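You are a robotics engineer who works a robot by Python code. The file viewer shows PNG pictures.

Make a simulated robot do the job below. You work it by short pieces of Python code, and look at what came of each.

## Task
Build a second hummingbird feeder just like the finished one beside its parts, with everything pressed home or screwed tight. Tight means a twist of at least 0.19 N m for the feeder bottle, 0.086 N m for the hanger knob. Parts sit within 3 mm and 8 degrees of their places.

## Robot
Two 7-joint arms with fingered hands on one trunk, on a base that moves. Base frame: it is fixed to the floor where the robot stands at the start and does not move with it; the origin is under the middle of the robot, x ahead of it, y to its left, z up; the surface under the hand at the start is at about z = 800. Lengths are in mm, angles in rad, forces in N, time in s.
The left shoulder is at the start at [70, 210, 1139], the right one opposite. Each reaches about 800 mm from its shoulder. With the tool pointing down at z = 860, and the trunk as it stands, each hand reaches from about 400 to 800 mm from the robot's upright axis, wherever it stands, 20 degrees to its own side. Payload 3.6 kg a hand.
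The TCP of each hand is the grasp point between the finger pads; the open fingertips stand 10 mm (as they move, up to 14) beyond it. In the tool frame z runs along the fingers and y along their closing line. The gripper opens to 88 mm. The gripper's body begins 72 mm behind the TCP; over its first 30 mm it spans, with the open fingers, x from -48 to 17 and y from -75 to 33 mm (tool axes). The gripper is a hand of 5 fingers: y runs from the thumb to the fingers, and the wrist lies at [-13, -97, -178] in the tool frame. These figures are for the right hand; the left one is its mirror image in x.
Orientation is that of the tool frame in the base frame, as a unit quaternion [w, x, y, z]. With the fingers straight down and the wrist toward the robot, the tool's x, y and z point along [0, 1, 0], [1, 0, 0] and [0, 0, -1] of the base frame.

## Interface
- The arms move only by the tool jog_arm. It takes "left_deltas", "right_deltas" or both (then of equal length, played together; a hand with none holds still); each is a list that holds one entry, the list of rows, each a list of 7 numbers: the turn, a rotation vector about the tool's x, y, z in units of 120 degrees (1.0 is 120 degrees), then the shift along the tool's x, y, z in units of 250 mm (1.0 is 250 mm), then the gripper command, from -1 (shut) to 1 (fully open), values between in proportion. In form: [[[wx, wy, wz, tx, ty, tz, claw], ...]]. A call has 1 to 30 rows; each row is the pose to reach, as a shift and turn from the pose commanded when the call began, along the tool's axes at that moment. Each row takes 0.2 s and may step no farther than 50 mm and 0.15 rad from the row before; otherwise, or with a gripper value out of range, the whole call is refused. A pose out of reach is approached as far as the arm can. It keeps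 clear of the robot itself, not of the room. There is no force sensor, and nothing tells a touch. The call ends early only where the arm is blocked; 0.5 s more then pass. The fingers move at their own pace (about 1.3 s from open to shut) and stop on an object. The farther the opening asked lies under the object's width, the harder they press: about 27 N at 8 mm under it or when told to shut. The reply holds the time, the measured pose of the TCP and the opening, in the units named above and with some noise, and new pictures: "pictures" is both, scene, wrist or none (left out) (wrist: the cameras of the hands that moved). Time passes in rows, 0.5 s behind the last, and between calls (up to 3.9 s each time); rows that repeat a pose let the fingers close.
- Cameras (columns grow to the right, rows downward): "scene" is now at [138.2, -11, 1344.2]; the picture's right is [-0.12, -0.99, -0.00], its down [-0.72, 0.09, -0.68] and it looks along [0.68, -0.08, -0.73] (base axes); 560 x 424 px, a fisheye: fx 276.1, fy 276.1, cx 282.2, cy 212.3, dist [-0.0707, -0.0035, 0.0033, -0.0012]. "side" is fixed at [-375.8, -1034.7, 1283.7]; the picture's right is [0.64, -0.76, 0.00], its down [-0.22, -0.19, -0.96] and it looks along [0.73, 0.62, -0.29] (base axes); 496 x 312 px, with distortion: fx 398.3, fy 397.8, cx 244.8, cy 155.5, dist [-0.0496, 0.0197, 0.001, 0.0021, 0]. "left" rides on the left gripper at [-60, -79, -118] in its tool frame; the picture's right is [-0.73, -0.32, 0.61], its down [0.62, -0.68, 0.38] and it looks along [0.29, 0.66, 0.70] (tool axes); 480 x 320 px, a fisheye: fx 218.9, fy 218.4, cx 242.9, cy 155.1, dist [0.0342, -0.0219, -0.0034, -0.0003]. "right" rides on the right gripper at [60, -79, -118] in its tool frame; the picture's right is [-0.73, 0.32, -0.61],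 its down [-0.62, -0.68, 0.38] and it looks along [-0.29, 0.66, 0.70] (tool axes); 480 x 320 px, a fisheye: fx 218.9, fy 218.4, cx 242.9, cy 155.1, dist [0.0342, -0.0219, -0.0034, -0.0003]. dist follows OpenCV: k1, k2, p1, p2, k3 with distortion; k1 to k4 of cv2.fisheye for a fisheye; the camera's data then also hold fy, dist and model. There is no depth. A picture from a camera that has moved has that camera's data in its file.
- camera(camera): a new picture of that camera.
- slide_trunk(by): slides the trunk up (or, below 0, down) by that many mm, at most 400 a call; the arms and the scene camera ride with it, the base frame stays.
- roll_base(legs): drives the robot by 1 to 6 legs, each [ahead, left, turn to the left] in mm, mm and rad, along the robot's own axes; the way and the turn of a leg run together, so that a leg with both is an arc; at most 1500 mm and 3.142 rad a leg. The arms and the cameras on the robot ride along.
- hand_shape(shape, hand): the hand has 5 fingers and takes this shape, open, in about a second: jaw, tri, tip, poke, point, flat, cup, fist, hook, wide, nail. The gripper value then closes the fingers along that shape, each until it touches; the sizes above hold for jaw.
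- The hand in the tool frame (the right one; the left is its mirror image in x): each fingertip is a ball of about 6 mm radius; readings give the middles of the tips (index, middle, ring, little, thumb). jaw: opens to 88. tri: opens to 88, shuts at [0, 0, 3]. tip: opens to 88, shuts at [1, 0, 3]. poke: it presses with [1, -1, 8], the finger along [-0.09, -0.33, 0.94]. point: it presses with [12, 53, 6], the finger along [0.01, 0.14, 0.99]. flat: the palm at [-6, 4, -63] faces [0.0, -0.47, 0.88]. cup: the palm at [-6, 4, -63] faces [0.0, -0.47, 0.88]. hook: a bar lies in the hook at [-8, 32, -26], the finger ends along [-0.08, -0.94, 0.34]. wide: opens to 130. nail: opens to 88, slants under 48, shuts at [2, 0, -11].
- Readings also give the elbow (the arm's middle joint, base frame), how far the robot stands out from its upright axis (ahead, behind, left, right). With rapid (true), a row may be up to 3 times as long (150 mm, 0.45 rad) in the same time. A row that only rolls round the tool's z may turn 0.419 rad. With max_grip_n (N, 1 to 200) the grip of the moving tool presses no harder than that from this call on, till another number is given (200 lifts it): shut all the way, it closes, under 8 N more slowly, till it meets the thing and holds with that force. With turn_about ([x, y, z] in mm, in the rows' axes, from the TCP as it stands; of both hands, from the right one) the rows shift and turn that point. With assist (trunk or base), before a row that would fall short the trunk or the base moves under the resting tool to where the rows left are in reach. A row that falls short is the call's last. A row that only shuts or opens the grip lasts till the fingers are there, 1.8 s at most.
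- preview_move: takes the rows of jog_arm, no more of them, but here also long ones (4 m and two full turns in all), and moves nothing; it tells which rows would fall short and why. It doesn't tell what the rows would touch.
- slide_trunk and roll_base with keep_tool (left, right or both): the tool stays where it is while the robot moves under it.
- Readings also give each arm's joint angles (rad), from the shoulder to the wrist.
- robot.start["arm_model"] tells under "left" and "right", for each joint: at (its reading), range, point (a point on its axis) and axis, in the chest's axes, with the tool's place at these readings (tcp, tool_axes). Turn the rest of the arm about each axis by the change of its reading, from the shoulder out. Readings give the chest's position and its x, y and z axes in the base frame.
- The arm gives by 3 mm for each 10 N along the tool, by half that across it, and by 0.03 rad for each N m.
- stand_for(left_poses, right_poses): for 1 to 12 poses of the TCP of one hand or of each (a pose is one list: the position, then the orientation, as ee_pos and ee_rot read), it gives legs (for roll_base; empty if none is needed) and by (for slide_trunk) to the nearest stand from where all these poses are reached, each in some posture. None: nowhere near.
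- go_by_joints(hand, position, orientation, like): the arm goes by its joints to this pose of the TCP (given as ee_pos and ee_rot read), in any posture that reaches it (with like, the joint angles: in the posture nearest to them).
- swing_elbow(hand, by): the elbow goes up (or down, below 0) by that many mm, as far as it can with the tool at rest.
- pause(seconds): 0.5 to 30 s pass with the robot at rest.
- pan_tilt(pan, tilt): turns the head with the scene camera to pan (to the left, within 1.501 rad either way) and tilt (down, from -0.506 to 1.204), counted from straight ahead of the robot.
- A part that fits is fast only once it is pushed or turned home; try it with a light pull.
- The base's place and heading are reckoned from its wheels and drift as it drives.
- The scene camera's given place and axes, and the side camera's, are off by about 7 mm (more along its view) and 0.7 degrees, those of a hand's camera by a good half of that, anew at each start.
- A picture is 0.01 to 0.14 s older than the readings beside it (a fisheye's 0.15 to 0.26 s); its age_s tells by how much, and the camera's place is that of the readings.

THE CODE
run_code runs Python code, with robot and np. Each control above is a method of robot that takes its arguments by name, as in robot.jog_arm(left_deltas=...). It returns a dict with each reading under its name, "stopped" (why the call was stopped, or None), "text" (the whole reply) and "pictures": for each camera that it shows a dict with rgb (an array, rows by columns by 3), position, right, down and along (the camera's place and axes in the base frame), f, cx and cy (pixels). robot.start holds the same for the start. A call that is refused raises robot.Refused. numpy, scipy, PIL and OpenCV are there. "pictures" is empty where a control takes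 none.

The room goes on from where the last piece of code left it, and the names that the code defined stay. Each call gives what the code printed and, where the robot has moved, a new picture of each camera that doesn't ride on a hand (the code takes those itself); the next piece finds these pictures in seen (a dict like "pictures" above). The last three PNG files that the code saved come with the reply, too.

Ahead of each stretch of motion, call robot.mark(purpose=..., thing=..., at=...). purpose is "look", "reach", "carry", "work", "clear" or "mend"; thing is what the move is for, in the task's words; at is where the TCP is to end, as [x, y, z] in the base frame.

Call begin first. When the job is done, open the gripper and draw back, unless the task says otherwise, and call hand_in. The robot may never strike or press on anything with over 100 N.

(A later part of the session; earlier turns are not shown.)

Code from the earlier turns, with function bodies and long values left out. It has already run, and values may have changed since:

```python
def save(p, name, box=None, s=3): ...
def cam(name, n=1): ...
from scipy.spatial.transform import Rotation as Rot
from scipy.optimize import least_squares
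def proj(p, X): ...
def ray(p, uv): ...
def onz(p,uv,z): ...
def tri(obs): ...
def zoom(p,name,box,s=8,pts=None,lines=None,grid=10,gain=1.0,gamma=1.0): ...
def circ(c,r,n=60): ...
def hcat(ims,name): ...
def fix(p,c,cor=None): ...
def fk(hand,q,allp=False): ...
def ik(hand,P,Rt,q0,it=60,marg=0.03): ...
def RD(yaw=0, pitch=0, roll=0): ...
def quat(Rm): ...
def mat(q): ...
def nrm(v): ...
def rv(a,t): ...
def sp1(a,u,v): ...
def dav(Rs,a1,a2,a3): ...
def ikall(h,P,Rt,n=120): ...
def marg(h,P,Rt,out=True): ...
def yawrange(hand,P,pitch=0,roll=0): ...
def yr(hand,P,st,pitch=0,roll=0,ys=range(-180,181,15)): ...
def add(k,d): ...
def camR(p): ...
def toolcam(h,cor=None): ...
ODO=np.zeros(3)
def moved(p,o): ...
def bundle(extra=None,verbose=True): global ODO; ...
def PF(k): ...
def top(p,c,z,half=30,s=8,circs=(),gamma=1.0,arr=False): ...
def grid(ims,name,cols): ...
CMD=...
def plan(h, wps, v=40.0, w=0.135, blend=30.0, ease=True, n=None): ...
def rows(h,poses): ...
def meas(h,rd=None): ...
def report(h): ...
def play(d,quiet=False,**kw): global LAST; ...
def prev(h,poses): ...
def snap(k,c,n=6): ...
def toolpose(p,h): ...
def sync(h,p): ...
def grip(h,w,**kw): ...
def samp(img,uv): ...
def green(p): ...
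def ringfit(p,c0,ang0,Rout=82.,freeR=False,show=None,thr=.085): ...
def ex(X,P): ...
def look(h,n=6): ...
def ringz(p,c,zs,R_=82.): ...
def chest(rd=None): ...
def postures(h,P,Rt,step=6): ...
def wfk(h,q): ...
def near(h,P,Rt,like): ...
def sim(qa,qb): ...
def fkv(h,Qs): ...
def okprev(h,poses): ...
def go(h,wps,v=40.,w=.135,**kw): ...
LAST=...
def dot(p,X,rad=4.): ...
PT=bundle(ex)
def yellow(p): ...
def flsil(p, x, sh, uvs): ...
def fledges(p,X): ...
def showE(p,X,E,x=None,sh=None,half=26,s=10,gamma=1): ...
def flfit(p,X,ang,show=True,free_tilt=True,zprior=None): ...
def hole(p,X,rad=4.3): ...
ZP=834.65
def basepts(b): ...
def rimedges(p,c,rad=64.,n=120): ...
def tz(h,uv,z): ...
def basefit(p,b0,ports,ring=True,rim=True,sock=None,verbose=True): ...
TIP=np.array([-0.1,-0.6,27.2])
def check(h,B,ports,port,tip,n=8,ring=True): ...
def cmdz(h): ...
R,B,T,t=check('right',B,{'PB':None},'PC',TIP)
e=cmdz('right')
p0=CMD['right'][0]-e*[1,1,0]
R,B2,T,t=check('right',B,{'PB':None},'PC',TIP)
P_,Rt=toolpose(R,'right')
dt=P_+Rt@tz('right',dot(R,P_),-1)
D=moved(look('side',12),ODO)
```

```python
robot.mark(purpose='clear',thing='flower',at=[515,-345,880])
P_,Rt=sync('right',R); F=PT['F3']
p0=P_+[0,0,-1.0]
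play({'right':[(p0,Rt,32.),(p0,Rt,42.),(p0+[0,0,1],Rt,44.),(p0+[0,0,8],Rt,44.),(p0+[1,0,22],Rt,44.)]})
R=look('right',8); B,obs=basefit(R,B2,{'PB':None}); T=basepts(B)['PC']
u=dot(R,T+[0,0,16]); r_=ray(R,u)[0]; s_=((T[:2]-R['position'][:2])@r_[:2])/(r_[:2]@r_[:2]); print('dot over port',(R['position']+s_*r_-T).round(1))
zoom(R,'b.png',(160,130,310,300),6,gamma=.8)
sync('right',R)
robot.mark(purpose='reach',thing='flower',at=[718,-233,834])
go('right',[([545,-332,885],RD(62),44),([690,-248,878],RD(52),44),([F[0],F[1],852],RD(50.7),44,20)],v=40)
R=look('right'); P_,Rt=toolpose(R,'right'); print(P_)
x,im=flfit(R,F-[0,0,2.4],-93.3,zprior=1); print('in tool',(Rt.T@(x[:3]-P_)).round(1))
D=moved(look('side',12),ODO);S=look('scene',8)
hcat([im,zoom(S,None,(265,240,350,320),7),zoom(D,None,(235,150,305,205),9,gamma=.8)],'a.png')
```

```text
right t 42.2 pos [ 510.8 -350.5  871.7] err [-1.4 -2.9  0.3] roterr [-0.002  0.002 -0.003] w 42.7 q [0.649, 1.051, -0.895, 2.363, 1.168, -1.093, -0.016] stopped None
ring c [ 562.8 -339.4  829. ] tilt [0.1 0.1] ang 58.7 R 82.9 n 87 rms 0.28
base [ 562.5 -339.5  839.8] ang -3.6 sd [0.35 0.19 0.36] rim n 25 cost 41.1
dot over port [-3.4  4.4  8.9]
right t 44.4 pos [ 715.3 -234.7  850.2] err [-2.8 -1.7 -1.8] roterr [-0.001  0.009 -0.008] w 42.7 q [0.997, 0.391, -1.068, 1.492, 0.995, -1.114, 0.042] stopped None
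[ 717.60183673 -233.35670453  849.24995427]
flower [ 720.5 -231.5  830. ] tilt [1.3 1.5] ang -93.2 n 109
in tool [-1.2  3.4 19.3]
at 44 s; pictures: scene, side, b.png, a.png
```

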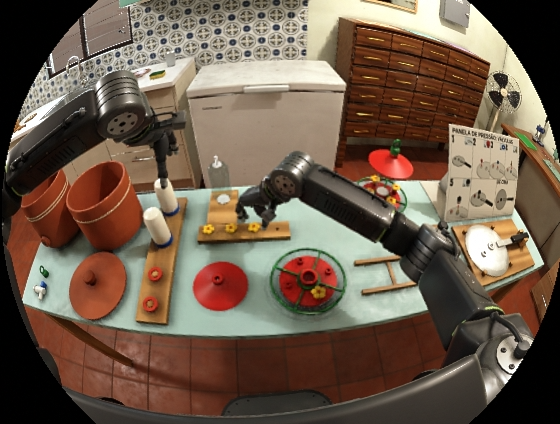

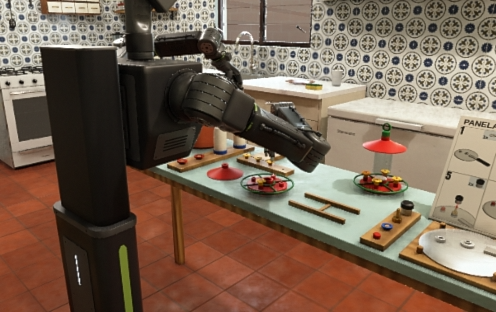

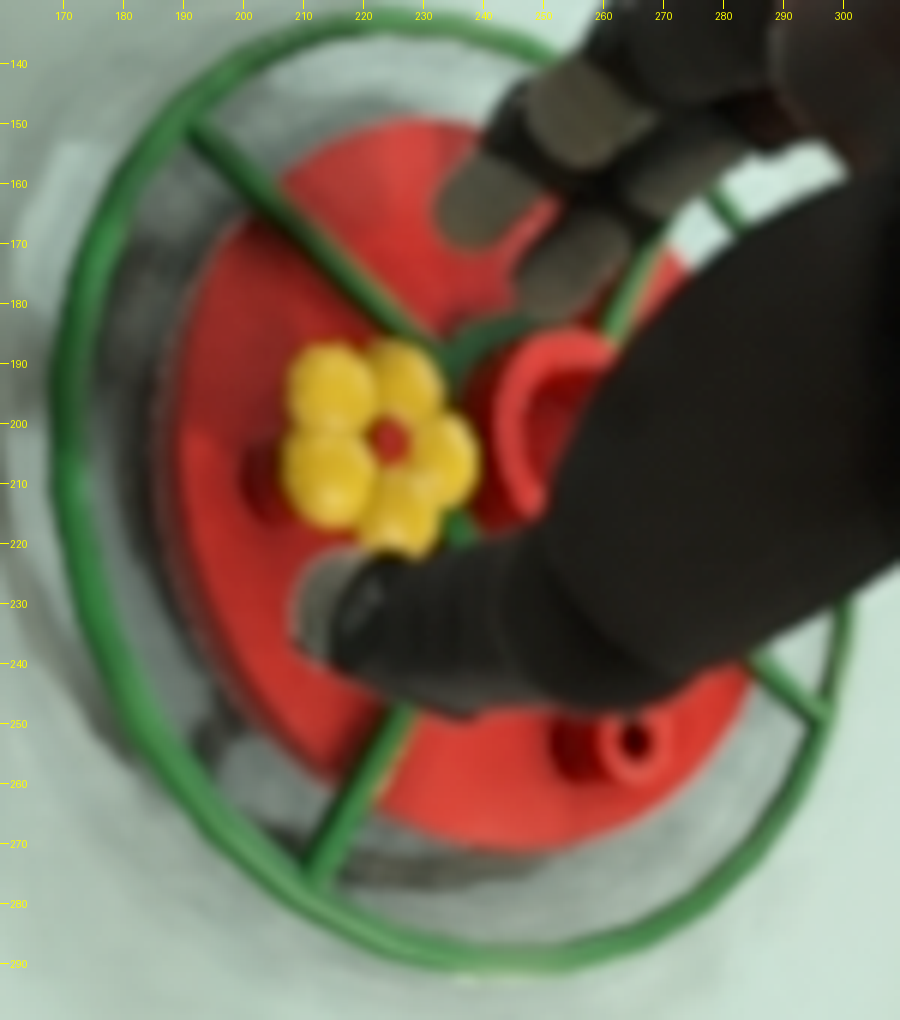

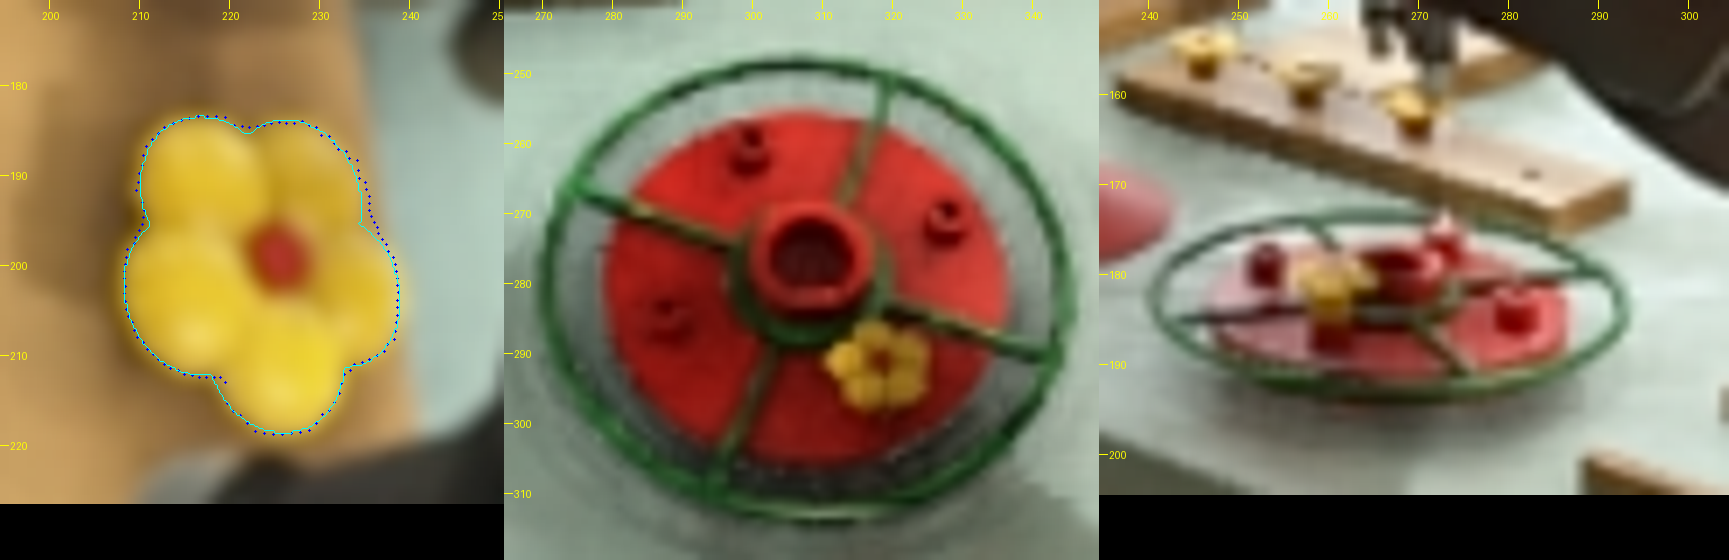

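```python
R=look('right'); P_,Rt=toolpose(R,'right'); print(P_,R['age_s'])
x,im=flfit(R,F-[0,0,2.4],-93.3,zprior=1); print('in tool',(Rt.T@(x[:3]-P_)).round(1))
for f in('F1','F2','F3'): print(f,(onz(R,dot(R,PT[f]),PT[f][2])-PT[f]).round(1))
D=moved(look('side',16),ODO);S=look('scene',16)
Bs,obs=basefit(S,[559,-340,ZP,.21],{'PA':None,'PB':None,'PD':None},ring=False,rim=False)
s=least_squares(lambda b:np.concatenate([proj(S,basepts([b[0],b[1],ZP,b[2]])[k])[0]-uv for k,uv in obs.items()]),[559,-340,.2]);B=np.array([s.x[0],s.x[1],ZP,s.x[2]]);print(B,np.degrees(B[3]),s.fun.round(2))
def hgt(p,uv,xy):
    r_=ray(p,uv)[0]; s_=((np.array(xy[:2])-p['position'][:2])@r_[:2])/(r_[:2]@r_[:2]); return p['position']+s_*r_
T=basepts(B)['PC']; print('scene dot',(hgt(S,dot(S,T+[0,0,16]),T)-T).round(1))
def ycen(p,X,half=6):
    u0,v0=proj(p,X)[0]; a=p['rgb'].astype(float); v,u=np.mgrid[:a.shape[0],:a.shape[1]]
    w=np.clip(np.minimum(a[...,0],a[...,1]*1.3)-a[...,2]*1.3-40,0,60)*(np.abs(u-u0)<half)*(np.abs(v-v0)<half)
    return np.array([(w*u).sum(),(w*v).sum()])/w.sum()
ims=[]
for X in (np.r_[T[:2],850.3],PT['mF4'],PT['mF3']):
    u0,v0=proj(D,X)[0].round().astype(int); ims.append(zoom(D,None,(u0-10,v0-6,u0+10,v0+14),24,grid=0,lines=[circ(X-[0,0,2.4],15.3),circ(X-[0,0,15.6],7),circ(X-[0,0,28.5],7)]))
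hcat(ims,'a.png')
```

```text
[ 717.60183673 -233.35670453  849.24995427] 0.238
flower [ 720.4 -231.5  830.2] tilt [1.4 1.5] ang -93.4 n 111
in tool [-1.1  3.3 19. ]
F1 [ 1.4 -0.6  0. ]
F2 [1.2 0.2 0. ]
F3 [1.5 1.3 0. ]
base [ 559.9 -341.   831.6] ang 12.8 sd [1.9  0.66 3.29] rim n 0 cost 1.0
[ 5.58121822e+02 -3.40449943e+02  8.34650000e+02  2.24471729e-01] 12.861282715963409 [-0.02  0.05  0.17 -0.09 -0.14  0.03]
scene dot [ 0.1  0.3 16.7]
at 44 s; pictures: a.png
```

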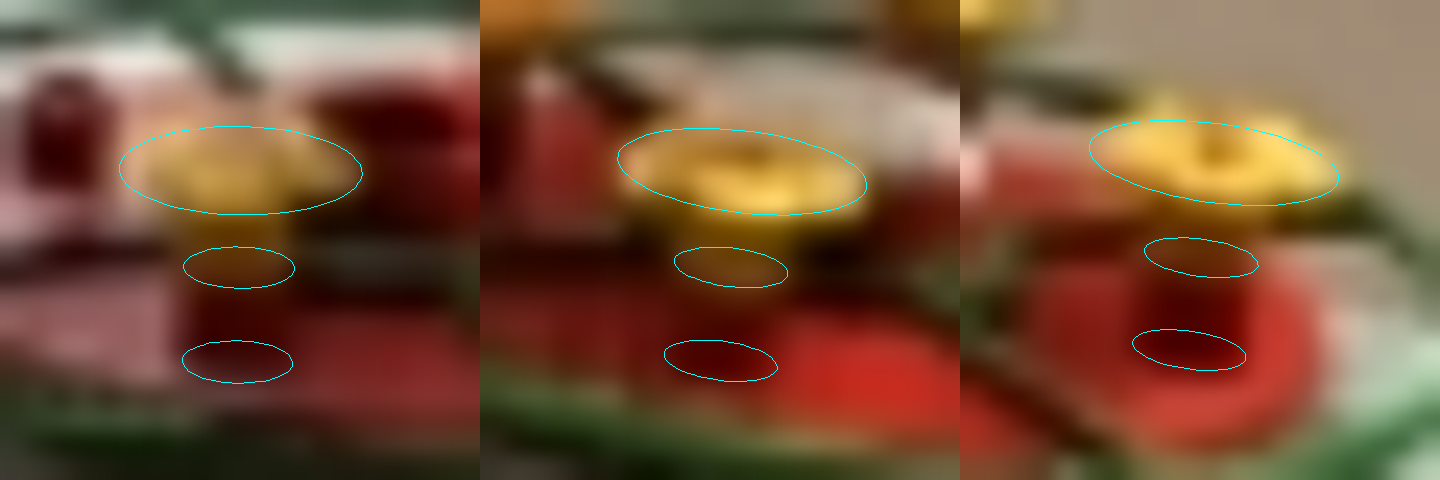

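```python
def go(h,wps,v=40.,w=.135,settle=True,**kw):
    pl=plan(h,wps,v,w)
    if settle:
        a=pl[-2] if len(pl)>1 else CMD[h]; b=pl[-1]
        pl=pl[:-1]+[(b[0]+.08*(a[0]-b[0]),b[1],b[2]),b]
    if not okprev(h,pl): raise RuntimeError('short')
    return play({h:pl},**kw)
sync('right',R); Rg=RD(50.7)
go('right',[(np.r_[F[:2]+[.5,.4],834.0]+Rg@[0,.3,0],Rg,44,8)])
R=look('right'); P_,Rt=toolpose(R,'right'); print(P_)
x,im=flfit(R,F-[0,0,2.4],-93.3); print('in tool',(Rt.T@(x[:3]-P_)).round(1))
x,im=flfit(R,F-[0,0,2.4],-93.3,zprior=5); print('in tool',(Rt.T@(x[:3]-P_)).round(1))
for f in('F1','F2','F3'): print(f,(onz(R,dot(R,PT[f]),PT[f][2])-PT[f]).round(1))
im.save('a.png')
```

```text
right t 45.3 pos [ 717.9 -234.2  835.7] err [-0.9 -1.8  1.7] roterr [-0.003 -0.001 -0.006] w 42.7 q [0.974, 0.384, -1.079, 1.471, 0.972, -1.079, 0.028] stopped None
[ 718.01745648 -233.07809524  834.22748796]
flower [ 716.8 -233.   829.4] tilt [1.7 2.3] ang -93.1 n 106
in tool [ 0.9 -0.7  4.8]
flower [ 715.4 -233.3  831.4] tilt [2.4 3.6] ang -92.7 n 100
in tool [ 1.8 -1.8  2.8]
F1 [-3.1 -3.5  0. ]
F2 [-3.1 -2.1  0. ]
F3 [-2.7 -0.4  0. ]
at 45 s; pictures: scene, side, a.png
```

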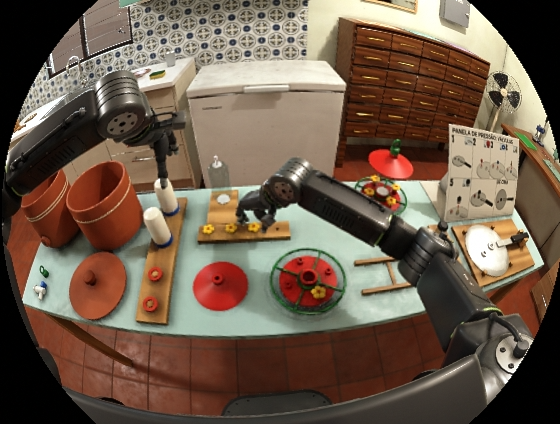

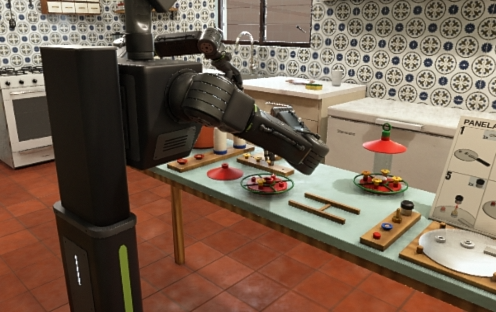

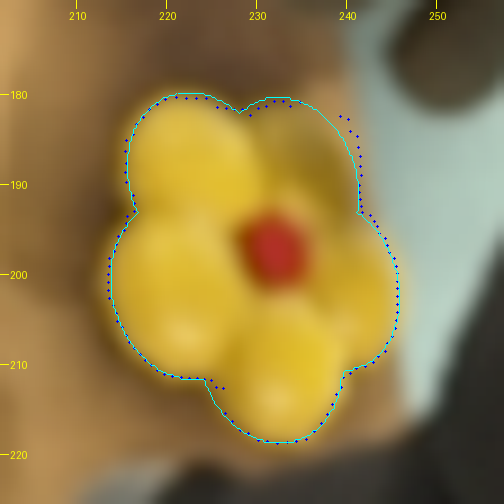

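```python
def locate(p,pairs,st=2.5,sr=.003,verbose=True):
    def mv(y):
        q=dict(p);q['position']=p['position']+y[:3];Rm=Rot.from_rotvec(y[3:]).as_matrix()
        for k in('right','down','along'):q[k]=Rm@p[k]
        return q
    X=np.array([a for a,b in pairs]);U=np.array([b for a,b in pairs])
    s=least_squares(lambda y:np.r_[(proj(mv(y),X)-U).ravel()/.25,y[:3]/st,y[3:]/sr],np.zeros(6),x_scale=[1,1,1,.003,.003,.003],loss='soft_l1')
    if verbose: print('shift',s.x[:3].round(1),'turn',s.x[3:].round(4),'res',(s.fun[:2*len(X)]*.25).round(1))
    return mv(s.x)
R2_=locate(R,[(PT[f],dot(R,PT[f]+[-2,-2,0])) for f in('F1','F2','F3')])
P_,Rt=toolpose(R2_,'right'); print(P_, 'flower in tool',(Rt.T@(F-[0,0,2.4]-P_)).round(1))
```

```text
shift [ 0.2 -0.1  3.3] turn [ 0.0005 -0.0004 -0.0007] res [-0.   0.   0.1 -0.1 -0.1  0.1]
[ 718.3137038  -233.21635772  837.5409521 ] flower in tool [0.3 0.  6.1]
at 45 s; pictures: none, as the robot has not moved
```

```python
go('right',[(CMD['right'][0]+[0,0,-3.2],None,38,3)])
R=look('right'); R2_=locate(R,[(PT[f],dot(R,PT[f]+[-1,-1,0])) for f in('F1','F2','F3')])
P_,Rt=toolpose(R2_,'right'); print(toolpose(R,'right')[0],P_, 'flower in tool',(Rt.T@(F-[0,0,2.4]-P_)).round(1))
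```

```text
right t 46.2 pos [ 716.4 -234.1  832.5] err [-2.4 -1.7  1.7] roterr [-0.003 -0.001 -0.006] w 38.4 q [0.97, 0.382, -1.079, 1.468, 0.97, -1.073, 0.026] stopped None
shift [ 0.3  0.7 -0.1] turn [ 0.0017 -0.0001 -0.002 ] res [ 0.  -0.   0.2 -0.  -0.2  0. ]
[ 717.71000283 -233.98565069  832.50793141] [ 718.08963461 -233.29166809  832.48369307] flower in tool [0.2 0.2 1.1]
at 46 s; pictures: scene, side
```

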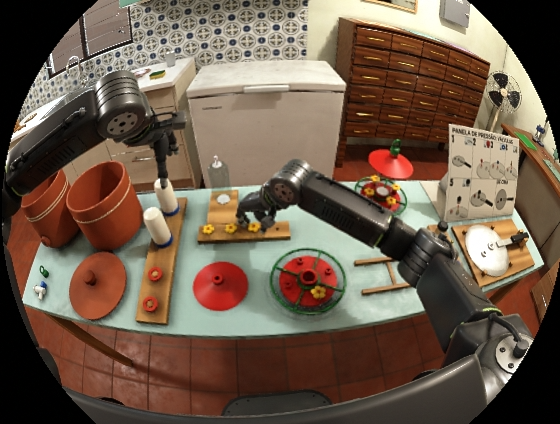

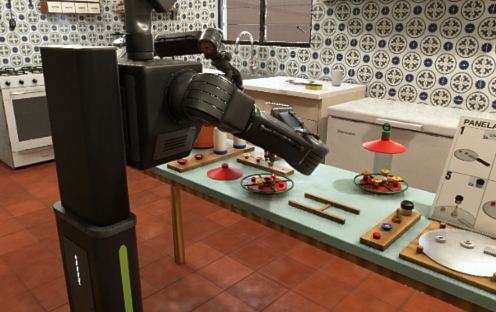

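```python
p0=CMD['right'][0]+[0,0,1.8];Rg=CMD['right'][1]
play({'right':[(p0,Rg,34.),(p0,Rg,30.),(p0,Rg,0.),(p0,Rg,0.)]},max_grip_n=20)
print(LAST['right_fingertips'])
R=look('right'); print(dot(R,toolpose(R,'right')[0]))
def rsync(h,off=(0,0,0)):
    P,Rm=meas(h); CMD[h][0]=P+off
OFFR=np.array([1.0,2.0,0.])
if 17<LAST['right_grip_width']<24:
    robot.mark(purpose='carry',thing='flower',at=[569,-387,851])
    rsync('right',OFFR); p0=CMD['right'][0]
    Rg=RD(66.2); T=basepts(B)['PB']
    go('right',[(p0+[0,0,14],None,0,8),(p0+[-5,-5,44],None,0,20),([590,-365,882],RD(64),0),(T+[0,0,10]-Rg@TIP,Rg,0,10)],v=36)
    R=look('right',10); P_,Rt=toolpose(R,'right'); print(P_,P_+Rt@TIP, dot(R,P_))
    pp=list(basepts(B).values())
    zoom(R,'b.png',(100,80,340,320),5,pts=pp,grid=20,gamma=.8)
    zoom(R,'a.png',(185,170,260,235),14,gamma=.8,pts=pp+[P_+Rt@TIP],grid=5)
```

```text
right t 47.9 pos [ 717.4 -235.4  833.1] err [-1.4 -3.   0.5] roterr [-0.003 -0.001 -0.006] w 23.2 q [0.97, 0.384, -1.079, 1.471, 0.972, -1.075, 0.026] stopped None
[[6.7, 17.0, 2.7], [-7.7, 17.8, 3.4], [-20.9, -6.7, -51.9], [-30.7, -4.8, -56.2], [-0.5, -16.3, 2.1]]
[237.66714639 196.15505711]
right t 51.1 pos [ 566.  -387.8  872.6] err [-3.  -1.   0.8] roterr [ 0.002 -0.    -0.008] w 23.2 q [0.756, 1.073, -0.923, 2.143, 1.367, -1.045, -0.253] stopped None
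[ 566.92000451 -385.90851826  871.82063503] [ 566.85543843 -386.40577752  844.61845563] [237.77191842 196.73152674]
at 51 s; pictures: scene, side, b.png, a.png
```

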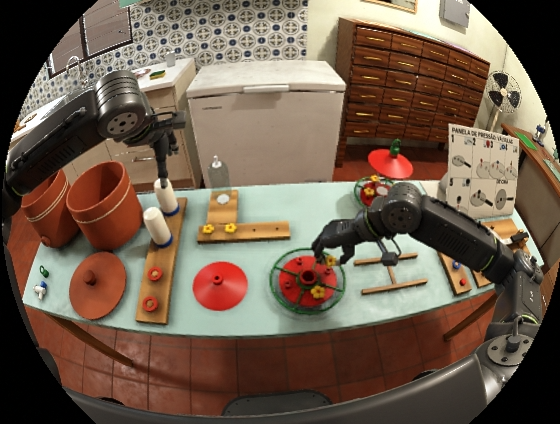

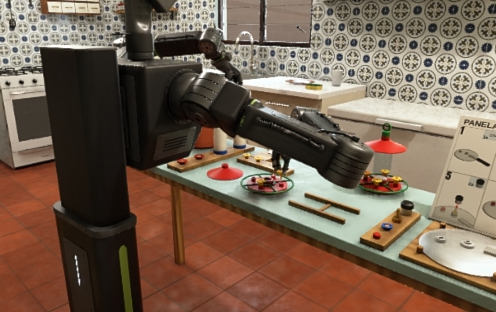

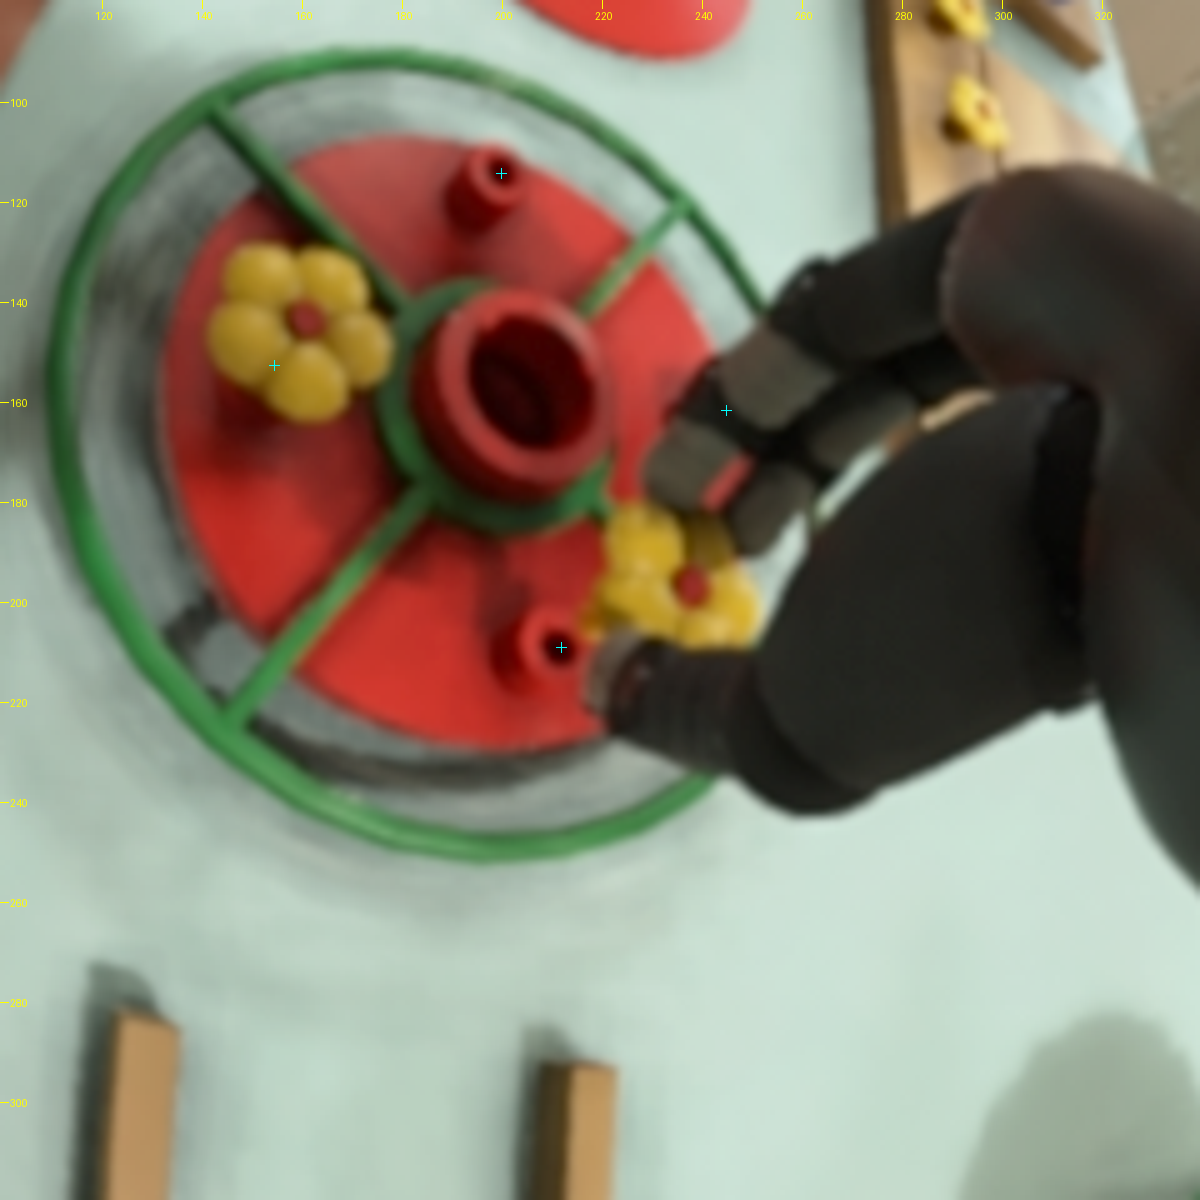

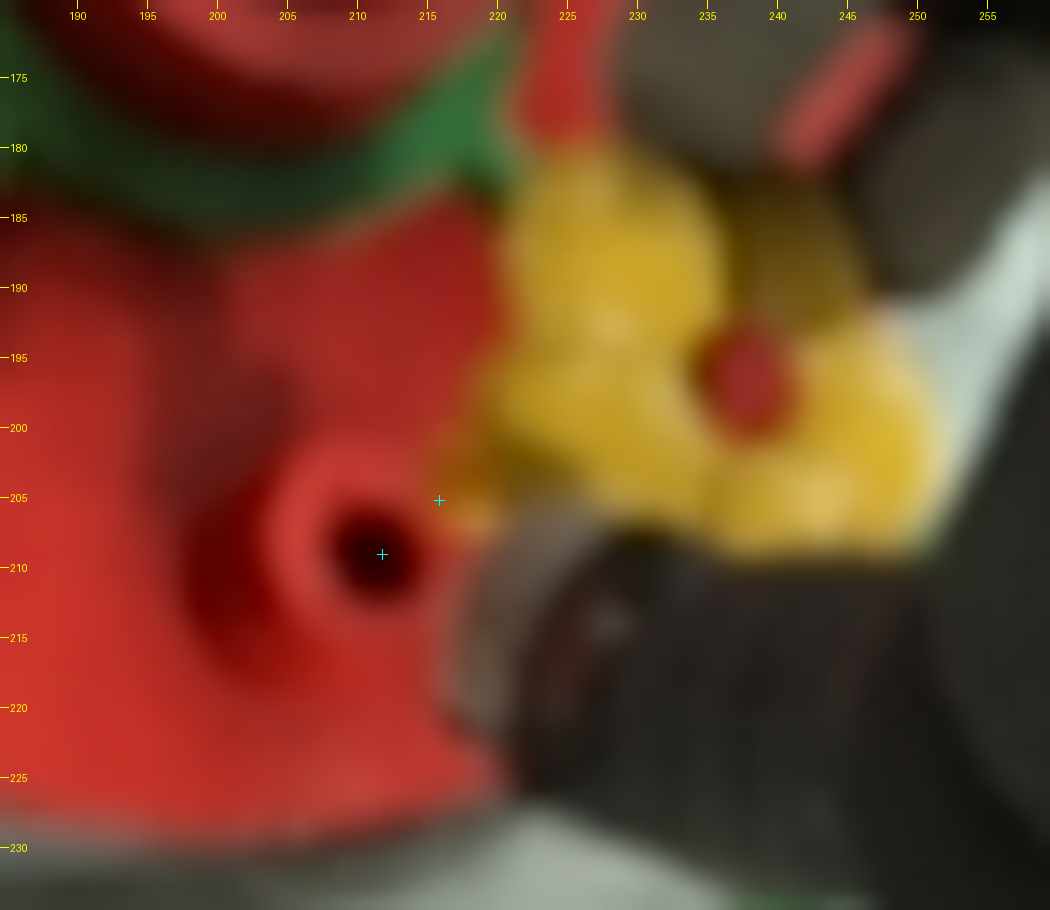

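```python
TIP=tz('right',(217.5,204.6),26.2); print(TIP,tz('right',(237.8,196.7),-2))
B,obs=basefit(R,B,{'PB':None,'PD':None}); T=basepts(B)['PB']; t=P_+Rt@TIP; print('port - tip',(T-t).round(1))
Tc=basepts(B)['PC']; print('first flower dot over port',(hgt(R,dot(R,Tc+[0,0,16]),Tc)-Tc).round(1))
x,im=flfit(R,Tc+[0,0,14],-78)
d=T-t
go('right',[(CMD['right'][0]+[d[0],d[1],d[2]*.6],None,0,4),(CMD['right'][0]+[d[0],d[1],d[2]+2],None,0,2)])
R,B,T,t=check('right',B,{'PD':None},'PB',TIP)
```

```text
[-0.75689262  0.23866042 26.2       ] [-0.95377733 -0.01690607 -2.        ]
ring c [ 558.2 -338.9  822.6] tilt [-0.3 -0.2] ang 58.4 R 82.9 n 87 rms 0.23
base [ 558.  -340.3  834.6] ang 12.6 sd [0.25 0.43 0.46] rim n 42 cost 35.9
port - tip [  0.6  -1.3 -11. ]
first flower dot over port [ 0.2 -0.1 16.3]
flower [ 511.2 -350.7  848.5] tilt [3.1 0.4] ang -71.9 n 111
right t 52.2 pos [ 566.3 -390.1  862.9] err [-3.3 -2.   0.1] roterr [ 0.002 -0.    -0.008] w 23.2 q [0.738, 1.073, -0.93, 2.129, 1.358, -1.026, -0.269] stopped None
ring c [ 559.1 -338.7  824. ] tilt [-0.4 -0.3] ang 58.5 R 82.9 n 87 rms 0.22
base [ 559.2 -339.4  834.7] ang 12.7 sd [0.28 0.57 0.54] rim n 42 cost 33.1
port [ 569.8 -386.3  834.7] tip [ 569.3 -387.3  838.3] port - tip [ 0.4  1.  -3.7] dot [237.8 196.7]
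at 52 s; pictures: scene, side, a.png
```

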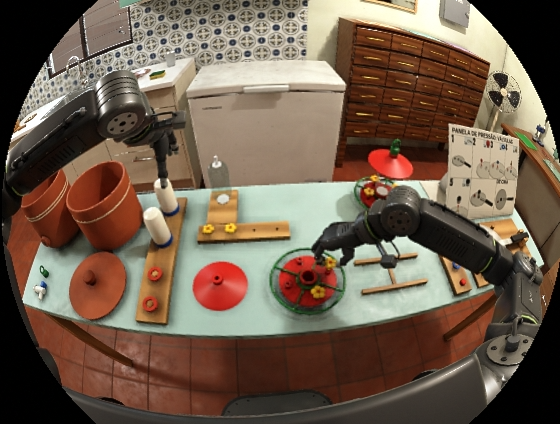

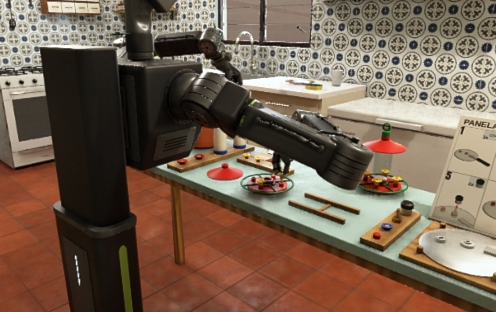

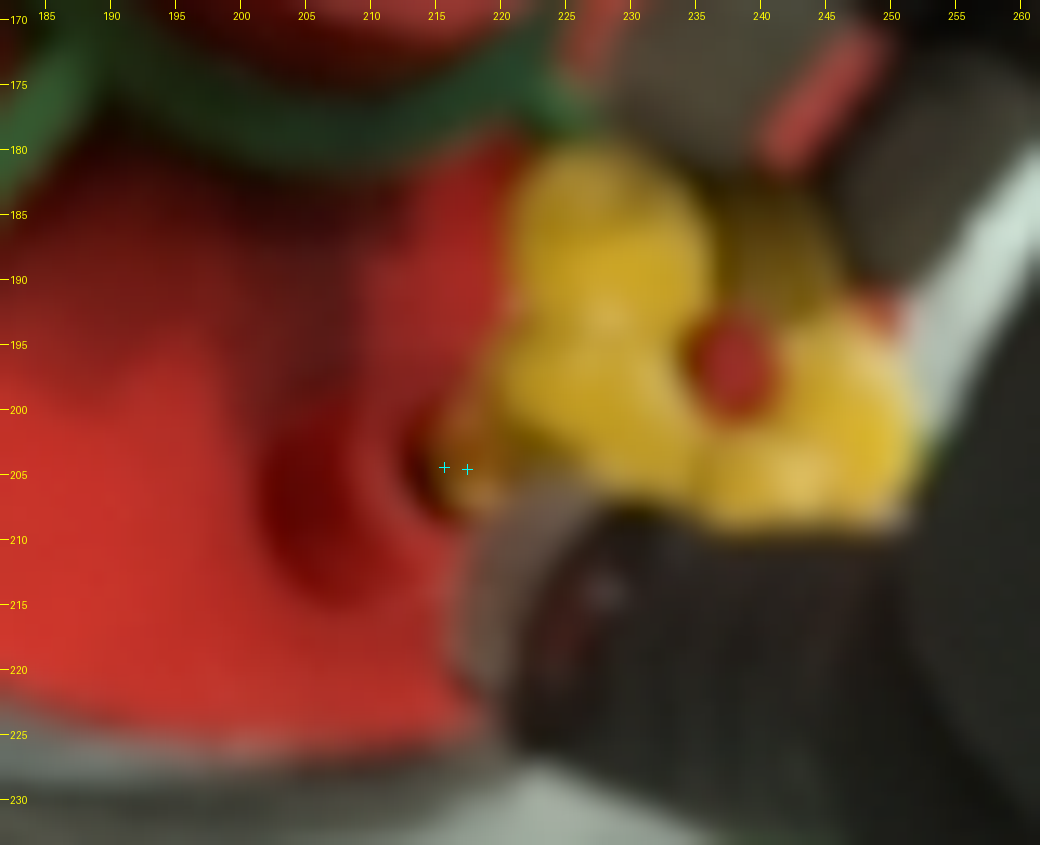

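```python
robot.mark(purpose='work',thing='flower',at=[569,-387,848])
p0=CMD['right'][0]+[0.3,0.8,0]
go('right',[(p0+[0,0,-2.5],None,0,2),(p0+[0,0,-14.5],None,0,3.5)])
print('cmd - measured',cmdz('right'))
R,B,T,t=check('right',B,{'PD':None},'PB',TIP)
if (T-t)[2]>8 and np.hypot(*(T-t)[:2])<2.5:
    go('right',[(CMD['right'][0]+[0,0,-6.0],None,0,2)])
    print('cmd - measured',cmdz('right'))
    R,B,T,t=check('right',B,{'PD':None},'PB',TIP)
print('dot over port',(hgt(R,dot(R,T+[0,0,16]),T)-T).round(1))
```

```text
right t 53.9 pos [ 566.5 -388.6  850.6] err [-3.4 -1.3  2.3] roterr [ 0.004 -0.001 -0.008] w 22.3 q [0.714, 1.065, -0.942, 2.112, 1.337, -1.0, -0.286] stopped None
cmd - measured [ 1.   1.1 -1.4]
ring c [ 559.5 -338.7  822.3] tilt [-0.2 -0.1] ang 58.5 R 82.9 n 85 rms 0.21
base [ 559.9 -338.9  833.1] ang 14.6 sd [0.3  0.58 0.5 ] rim n 37 cost 66.2
port [ 572.  -385.4  833.1] tip [ 569.3 -386.9  822.8] port - tip [ 2.7  1.5 10.3] dot [238.  196.2]
dot over port [ 0.  -0.  14.4]
at 54 s; pictures: scene, side, a.png
```

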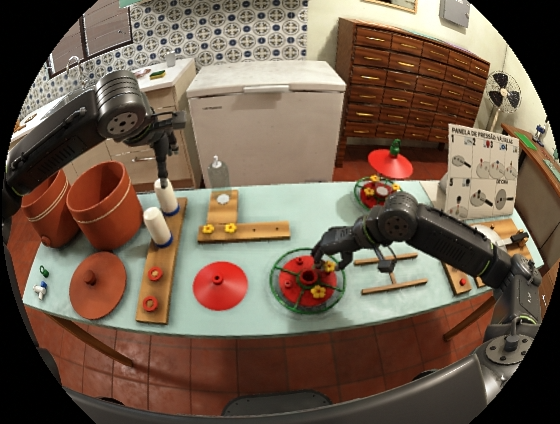

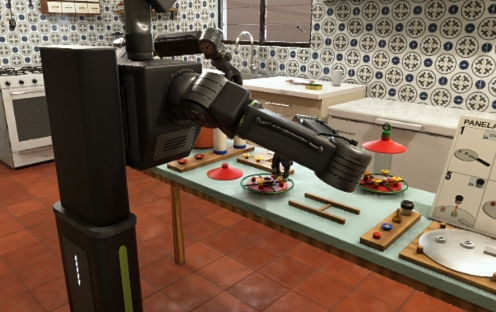

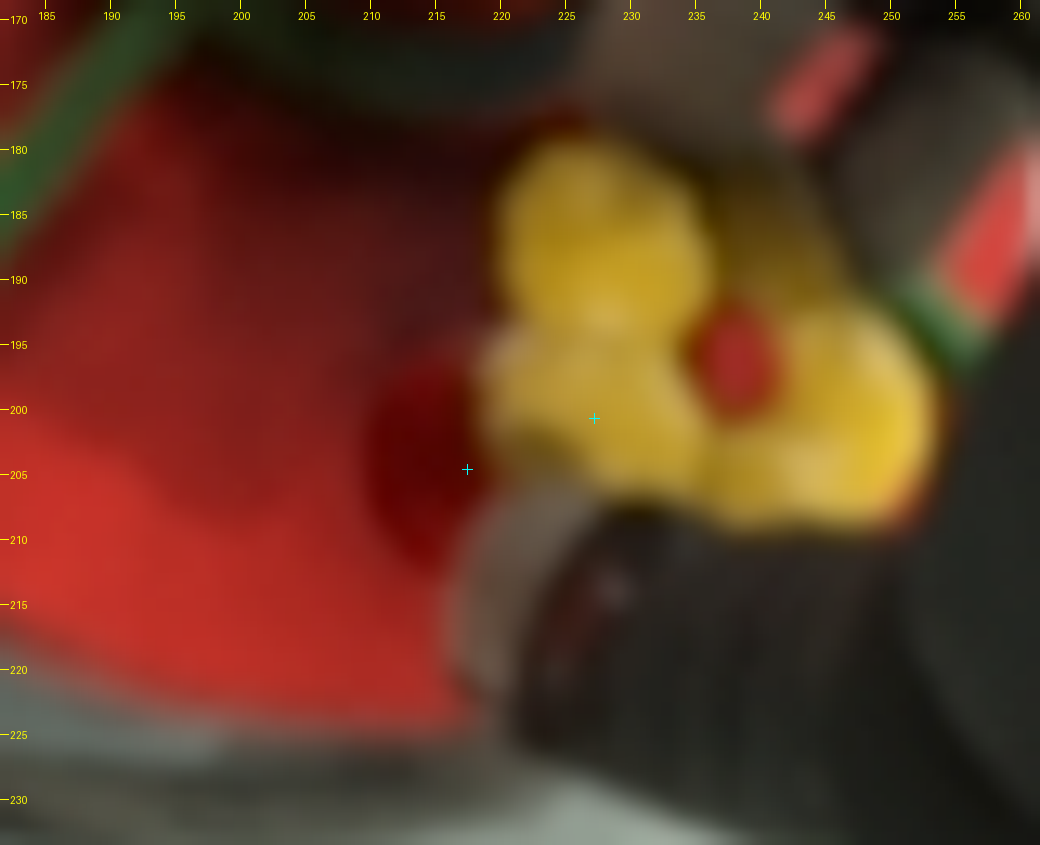

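```python
def basefit(p,b0,ports,ring=True,rim=True,verbose=True):
    b0=np.array(b0,float); bp=basepts(b0); obs={}; up={}
    for k,uv in ports.items():
        up[k]=np.array([0,0,16.3 if uv=='f' else 0])
        obs[k]=dot(p,bp[k]+up[k]) if uv=='f' else hole(p,bp[k]) if uv is None else hole(p,onz(p,uv,b0[2]))
    E=rimedges(p,np.r_[b0[:2],b0[2]-13.3]) if rim else []
    zr=ringfit(p,[b0[0],b0[1],b0[2]-11],np.degrees(b0[3])+45,Rout=82.9) if ring else None
    def f(b):
        r=[(proj(p,basepts(b)[k]+up[k])[0]-uv)/.25 for k,uv in obs.items()]
        if len(E): r.append((np.hypot(*(onz(p,E,b[2]-13.3)[:,:2]-b[:2]).T)-64.47)/(.25*np.sqrt(len(E)/6)))
        if ring: r.append([(b[2]-11-zr[2])/.8,*((b[:2]-zr[:2])/1.)])
        r.append([(b[3]-b0[3])/.03])
        return np.concatenate(r)
    s=least_squares(f,b0,loss='cauchy',x_scale=[1,1,1,.02])
    sd=np.sqrt(np.diag(np.linalg.pinv(s.jac.T@s.jac)))
    if verbose: print('base',s.x[:3].round(1),'ang',np.degrees(s.x[3]).round(1),'sd',sd[:3].round(2),'rim n',len(E),'cost',round(s.cost*2,1),'res',(s.fun[:2*len(obs)]*.25).round(1))
    return s.x,obs
B[3]=np.radians(12.7)
B,obs=basefit(R,B,{'PD':None,'PC':'f'}); T=basepts(B)['PB']; print('dot over port',(hgt(R,dot(R,T+[0,0,16]),T)-T).round(1))
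go('right',[(CMD['right'][0]+[0,0,-6.0],None,0,2)])
e=cmdz('right');print('cmd - measured',e)
R,B,T,t=check('right',B,{'PD':None,'PC':'f'},'PB',TIP);print('dot over port',(hgt(R,dot(R,T+[0,0,16]),T)-T).round(1))
go('right',[(CMD['right'][0]-e*[.5,.5,1]+[0,0,2.5],None,0,4)])
print('cmd - measured',cmdz('right'))
R,B,T,t=check('right',B,{'PD':None,'PC':'f'},'PB',TIP);print('dot over port',(hgt(R,dot(R,T+[0,0,16]),T)-T).round(1))
zoom(R,'b.png',(100,60,340,300),5,pts=list(basepts(B).values()),grid=20,gamma=.8)
```

```text
ring c [ 559.5 -338.7  822.3] tilt [-0.2 -0.1] ang 58.5 R 82.9 n 85 rms 0.21
base [ 559.7 -338.8  832.9] ang 13.4 sd [0.21 0.57 0.51] rim n 37 cost 21.6 res [ 0.4 -2.2  0.   0.1]
dot over port [ 0.2 -0.4 16. ]
right t 55.0 pos [ 566.8 -388.   847.8] err [-3.1 -0.7  5.5] roterr [ 0.007 -0.006 -0.008] w 22.9 q [0.709, 1.061, -0.946, 2.107, 1.33, -0.993, -0.288] stopped None
cmd - measured [ 0.4  0.5 -4.7]
ring c [ 559.3 -337.9  823.6] tilt [-0.2 -0.2] ang 58.6 R 82.9 n 86 rms 0.19
base [ 559.6 -337.6  833.5] ang 13.5 sd [0.23 0.67 0.59] rim n 33 cost 16.0 res [ 2.9 -4.9 -0.   0. ]
port [ 570.8 -384.3  833.5] tip [ 569.4 -385.1  822. ] port - tip [ 1.4  0.8 11.5] dot [239.3 196.5]
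dot over port [ 0.3 -0.5 16. ]
right t 55.9 pos [ 566.8 -387.6  850.3] err [-2.9 -0.1  0.8] roterr [ 0.004  0.001 -0.008] w 22.9 q [0.714, 1.063, -0.942, 2.112, 1.333, -1.002, -0.283] stopped None
cmd - measured [-0.2  0.  -0.2]
ring c [ 560.  -338.5  824.9] tilt [-0.5 -0.2] ang 58.6 R 82.9 n 88 rms 0.2
base [ 560.3 -338.3  834.7] ang 13.4 sd [0.23 0.66 0.59] rim n 37 cost 17.6 res [ 1.  -2.4  0.   0. ]
port [ 571.4 -385.1  834.7] tip [ 570.1 -385.8  824.1] port - tip [ 1.3  0.7 10.6] dot [238.4 196.8]
dot over port [ 0.3 -0.5 16.2]
at 56 s; pictures: scene, side, a.png, b.png
```

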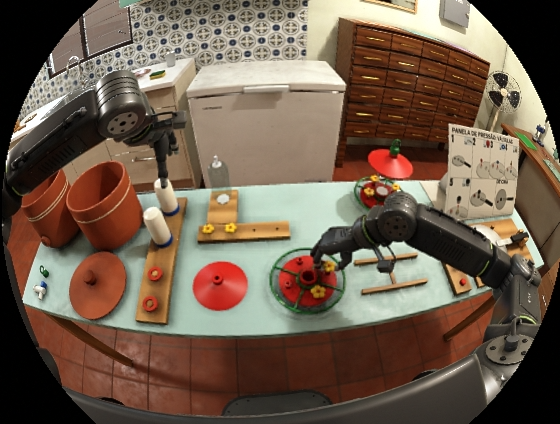

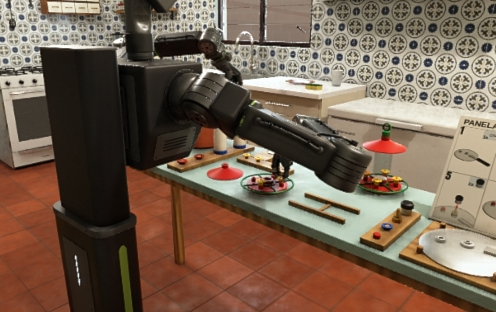

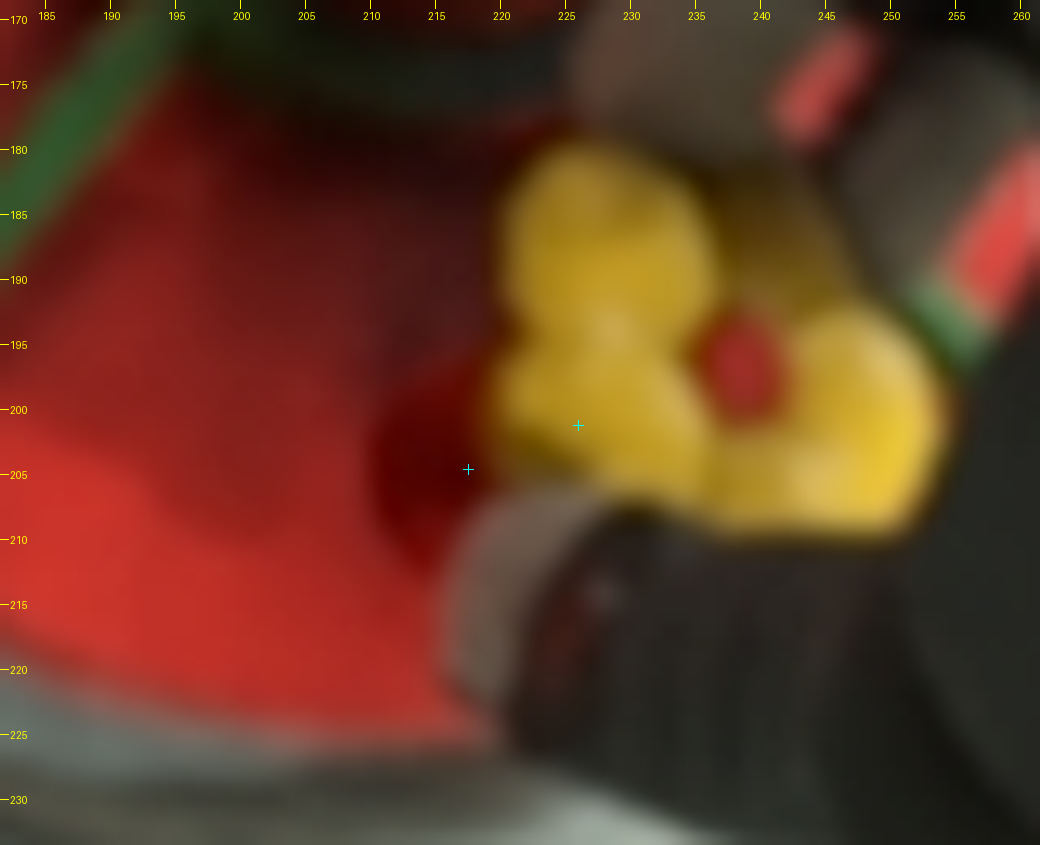

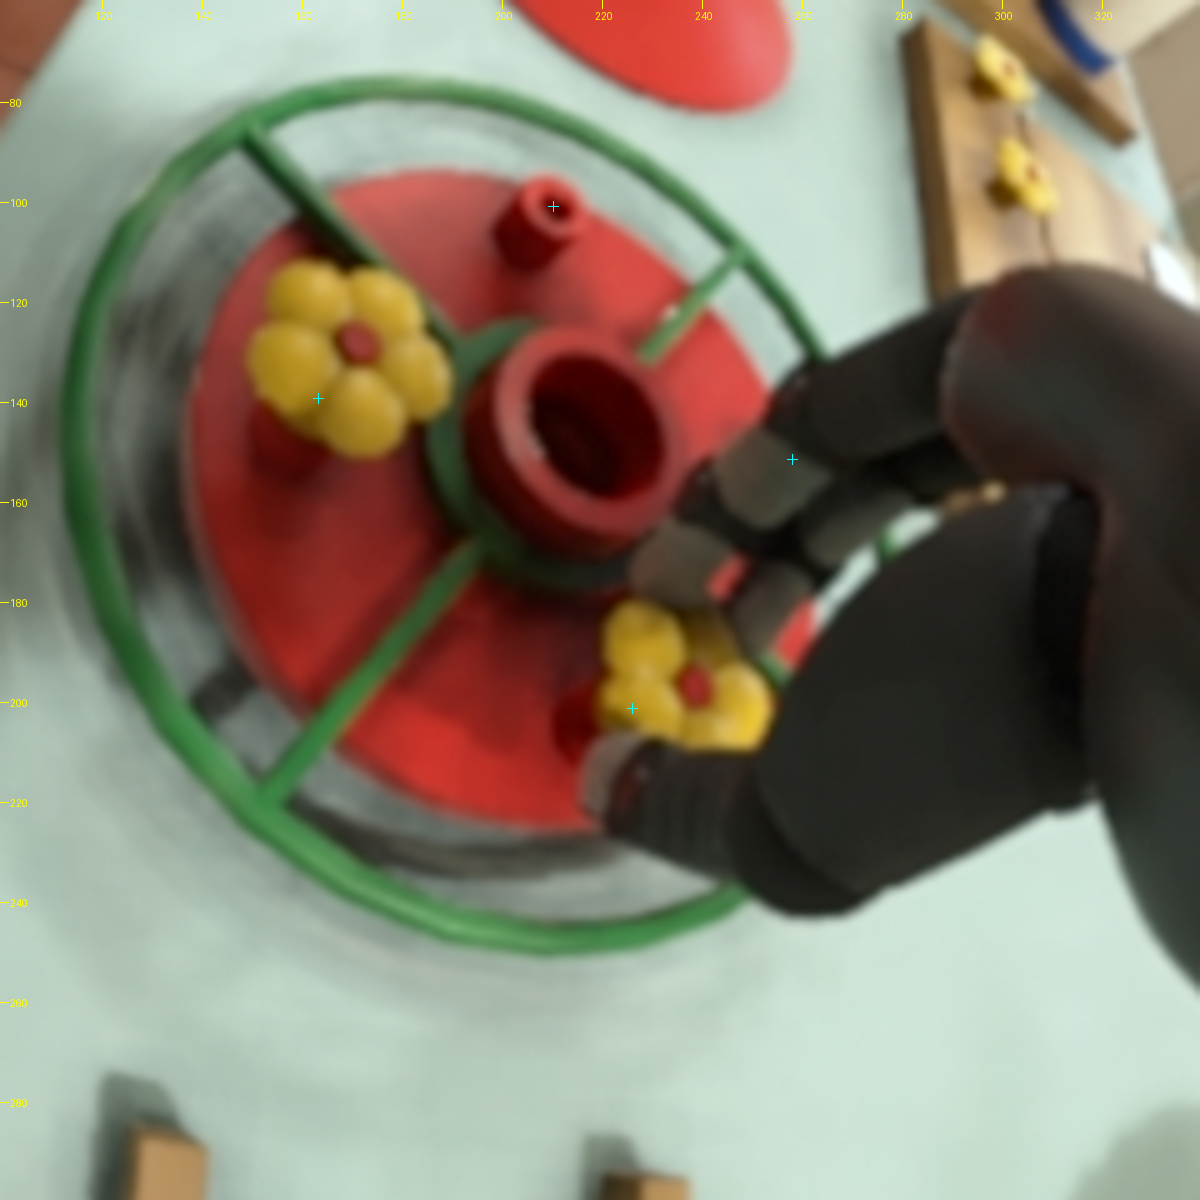

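```python
robot.mark(purpose='clear',thing='flower',at=[572,-382,880])
rsync('right',OFFR); p0=CMD['right'][0]+[0,0,-.7];Rt=CMD['right'][1]
play({'right':[(p0,Rt,32.),(p0,Rt,42.),(p0+[0,0,1],Rt,44.),(p0+[0,0,8],Rt,44.),(p0+[1,0,22],Rt,44.)]},quiet=True)
F=PT['F2']; robot.mark(purpose='reach',thing='flower',at=[721,-175,834]); Rg=RD(50.7)
go('right',[([595,-355,886],RD(62),44),([705,-198,878],RD(52),44),([F[0],F[1],852],Rg,44,18),([F[0],F[1],844],Rg,44,5)],v=42)
R=look('right')
def flowerhere(R,F,others):
    pairs=[(F,dot(R,F))]+[(PT[f],dot(R,PT[f])) for f in others]
    return locate(R,pairs)
uv=[proj(R,PT[k])[0] for k in('roof','neck')]
zoom(R,'a.png',(0,0,480,320),3,pts=[PT[k] for k in('F1','F2','roof','neck','stud')],grid=20)
x,im=flfit(R,F-[0,0,2.4],-93.3); P_,Rt=toolpose(R,'right'); print('in tool',(Rt.T@(x[:3]-P_)).round(1))
R2_=flowerhere(R,F,['F1']); P_,Rt=toolpose(R2_,'right'); print(P_, 'flower in tool',(Rt.T@(F-[0,0,2.4]-P_)).round(1))
```

```text
right t 61.7 pos [ 722.3 -178.8  844.2] err [ 1.  -3.8  0.2] roterr [ 0.004 -0.001 -0.006] w 44.1 q [1.026, 0.236, -1.108, 1.363, 0.93, -1.086, 0.082] stopped None
flower [ 722.  -177.5  832.2] tilt [0.9 0.4] ang -92.5 n 111
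in tool [ 1.8  0.2 12.1]
shift [-0.5  2.4 -0.5] turn [ 0.0007  0.0001 -0.0004] res [-0.1 -0.   0.1 -0. ]
[ 722.66135938 -176.39121236  843.83636992] flower in tool [ 1.9  0.2 12.4]
at 62 s; pictures: scene, side, a.png
```

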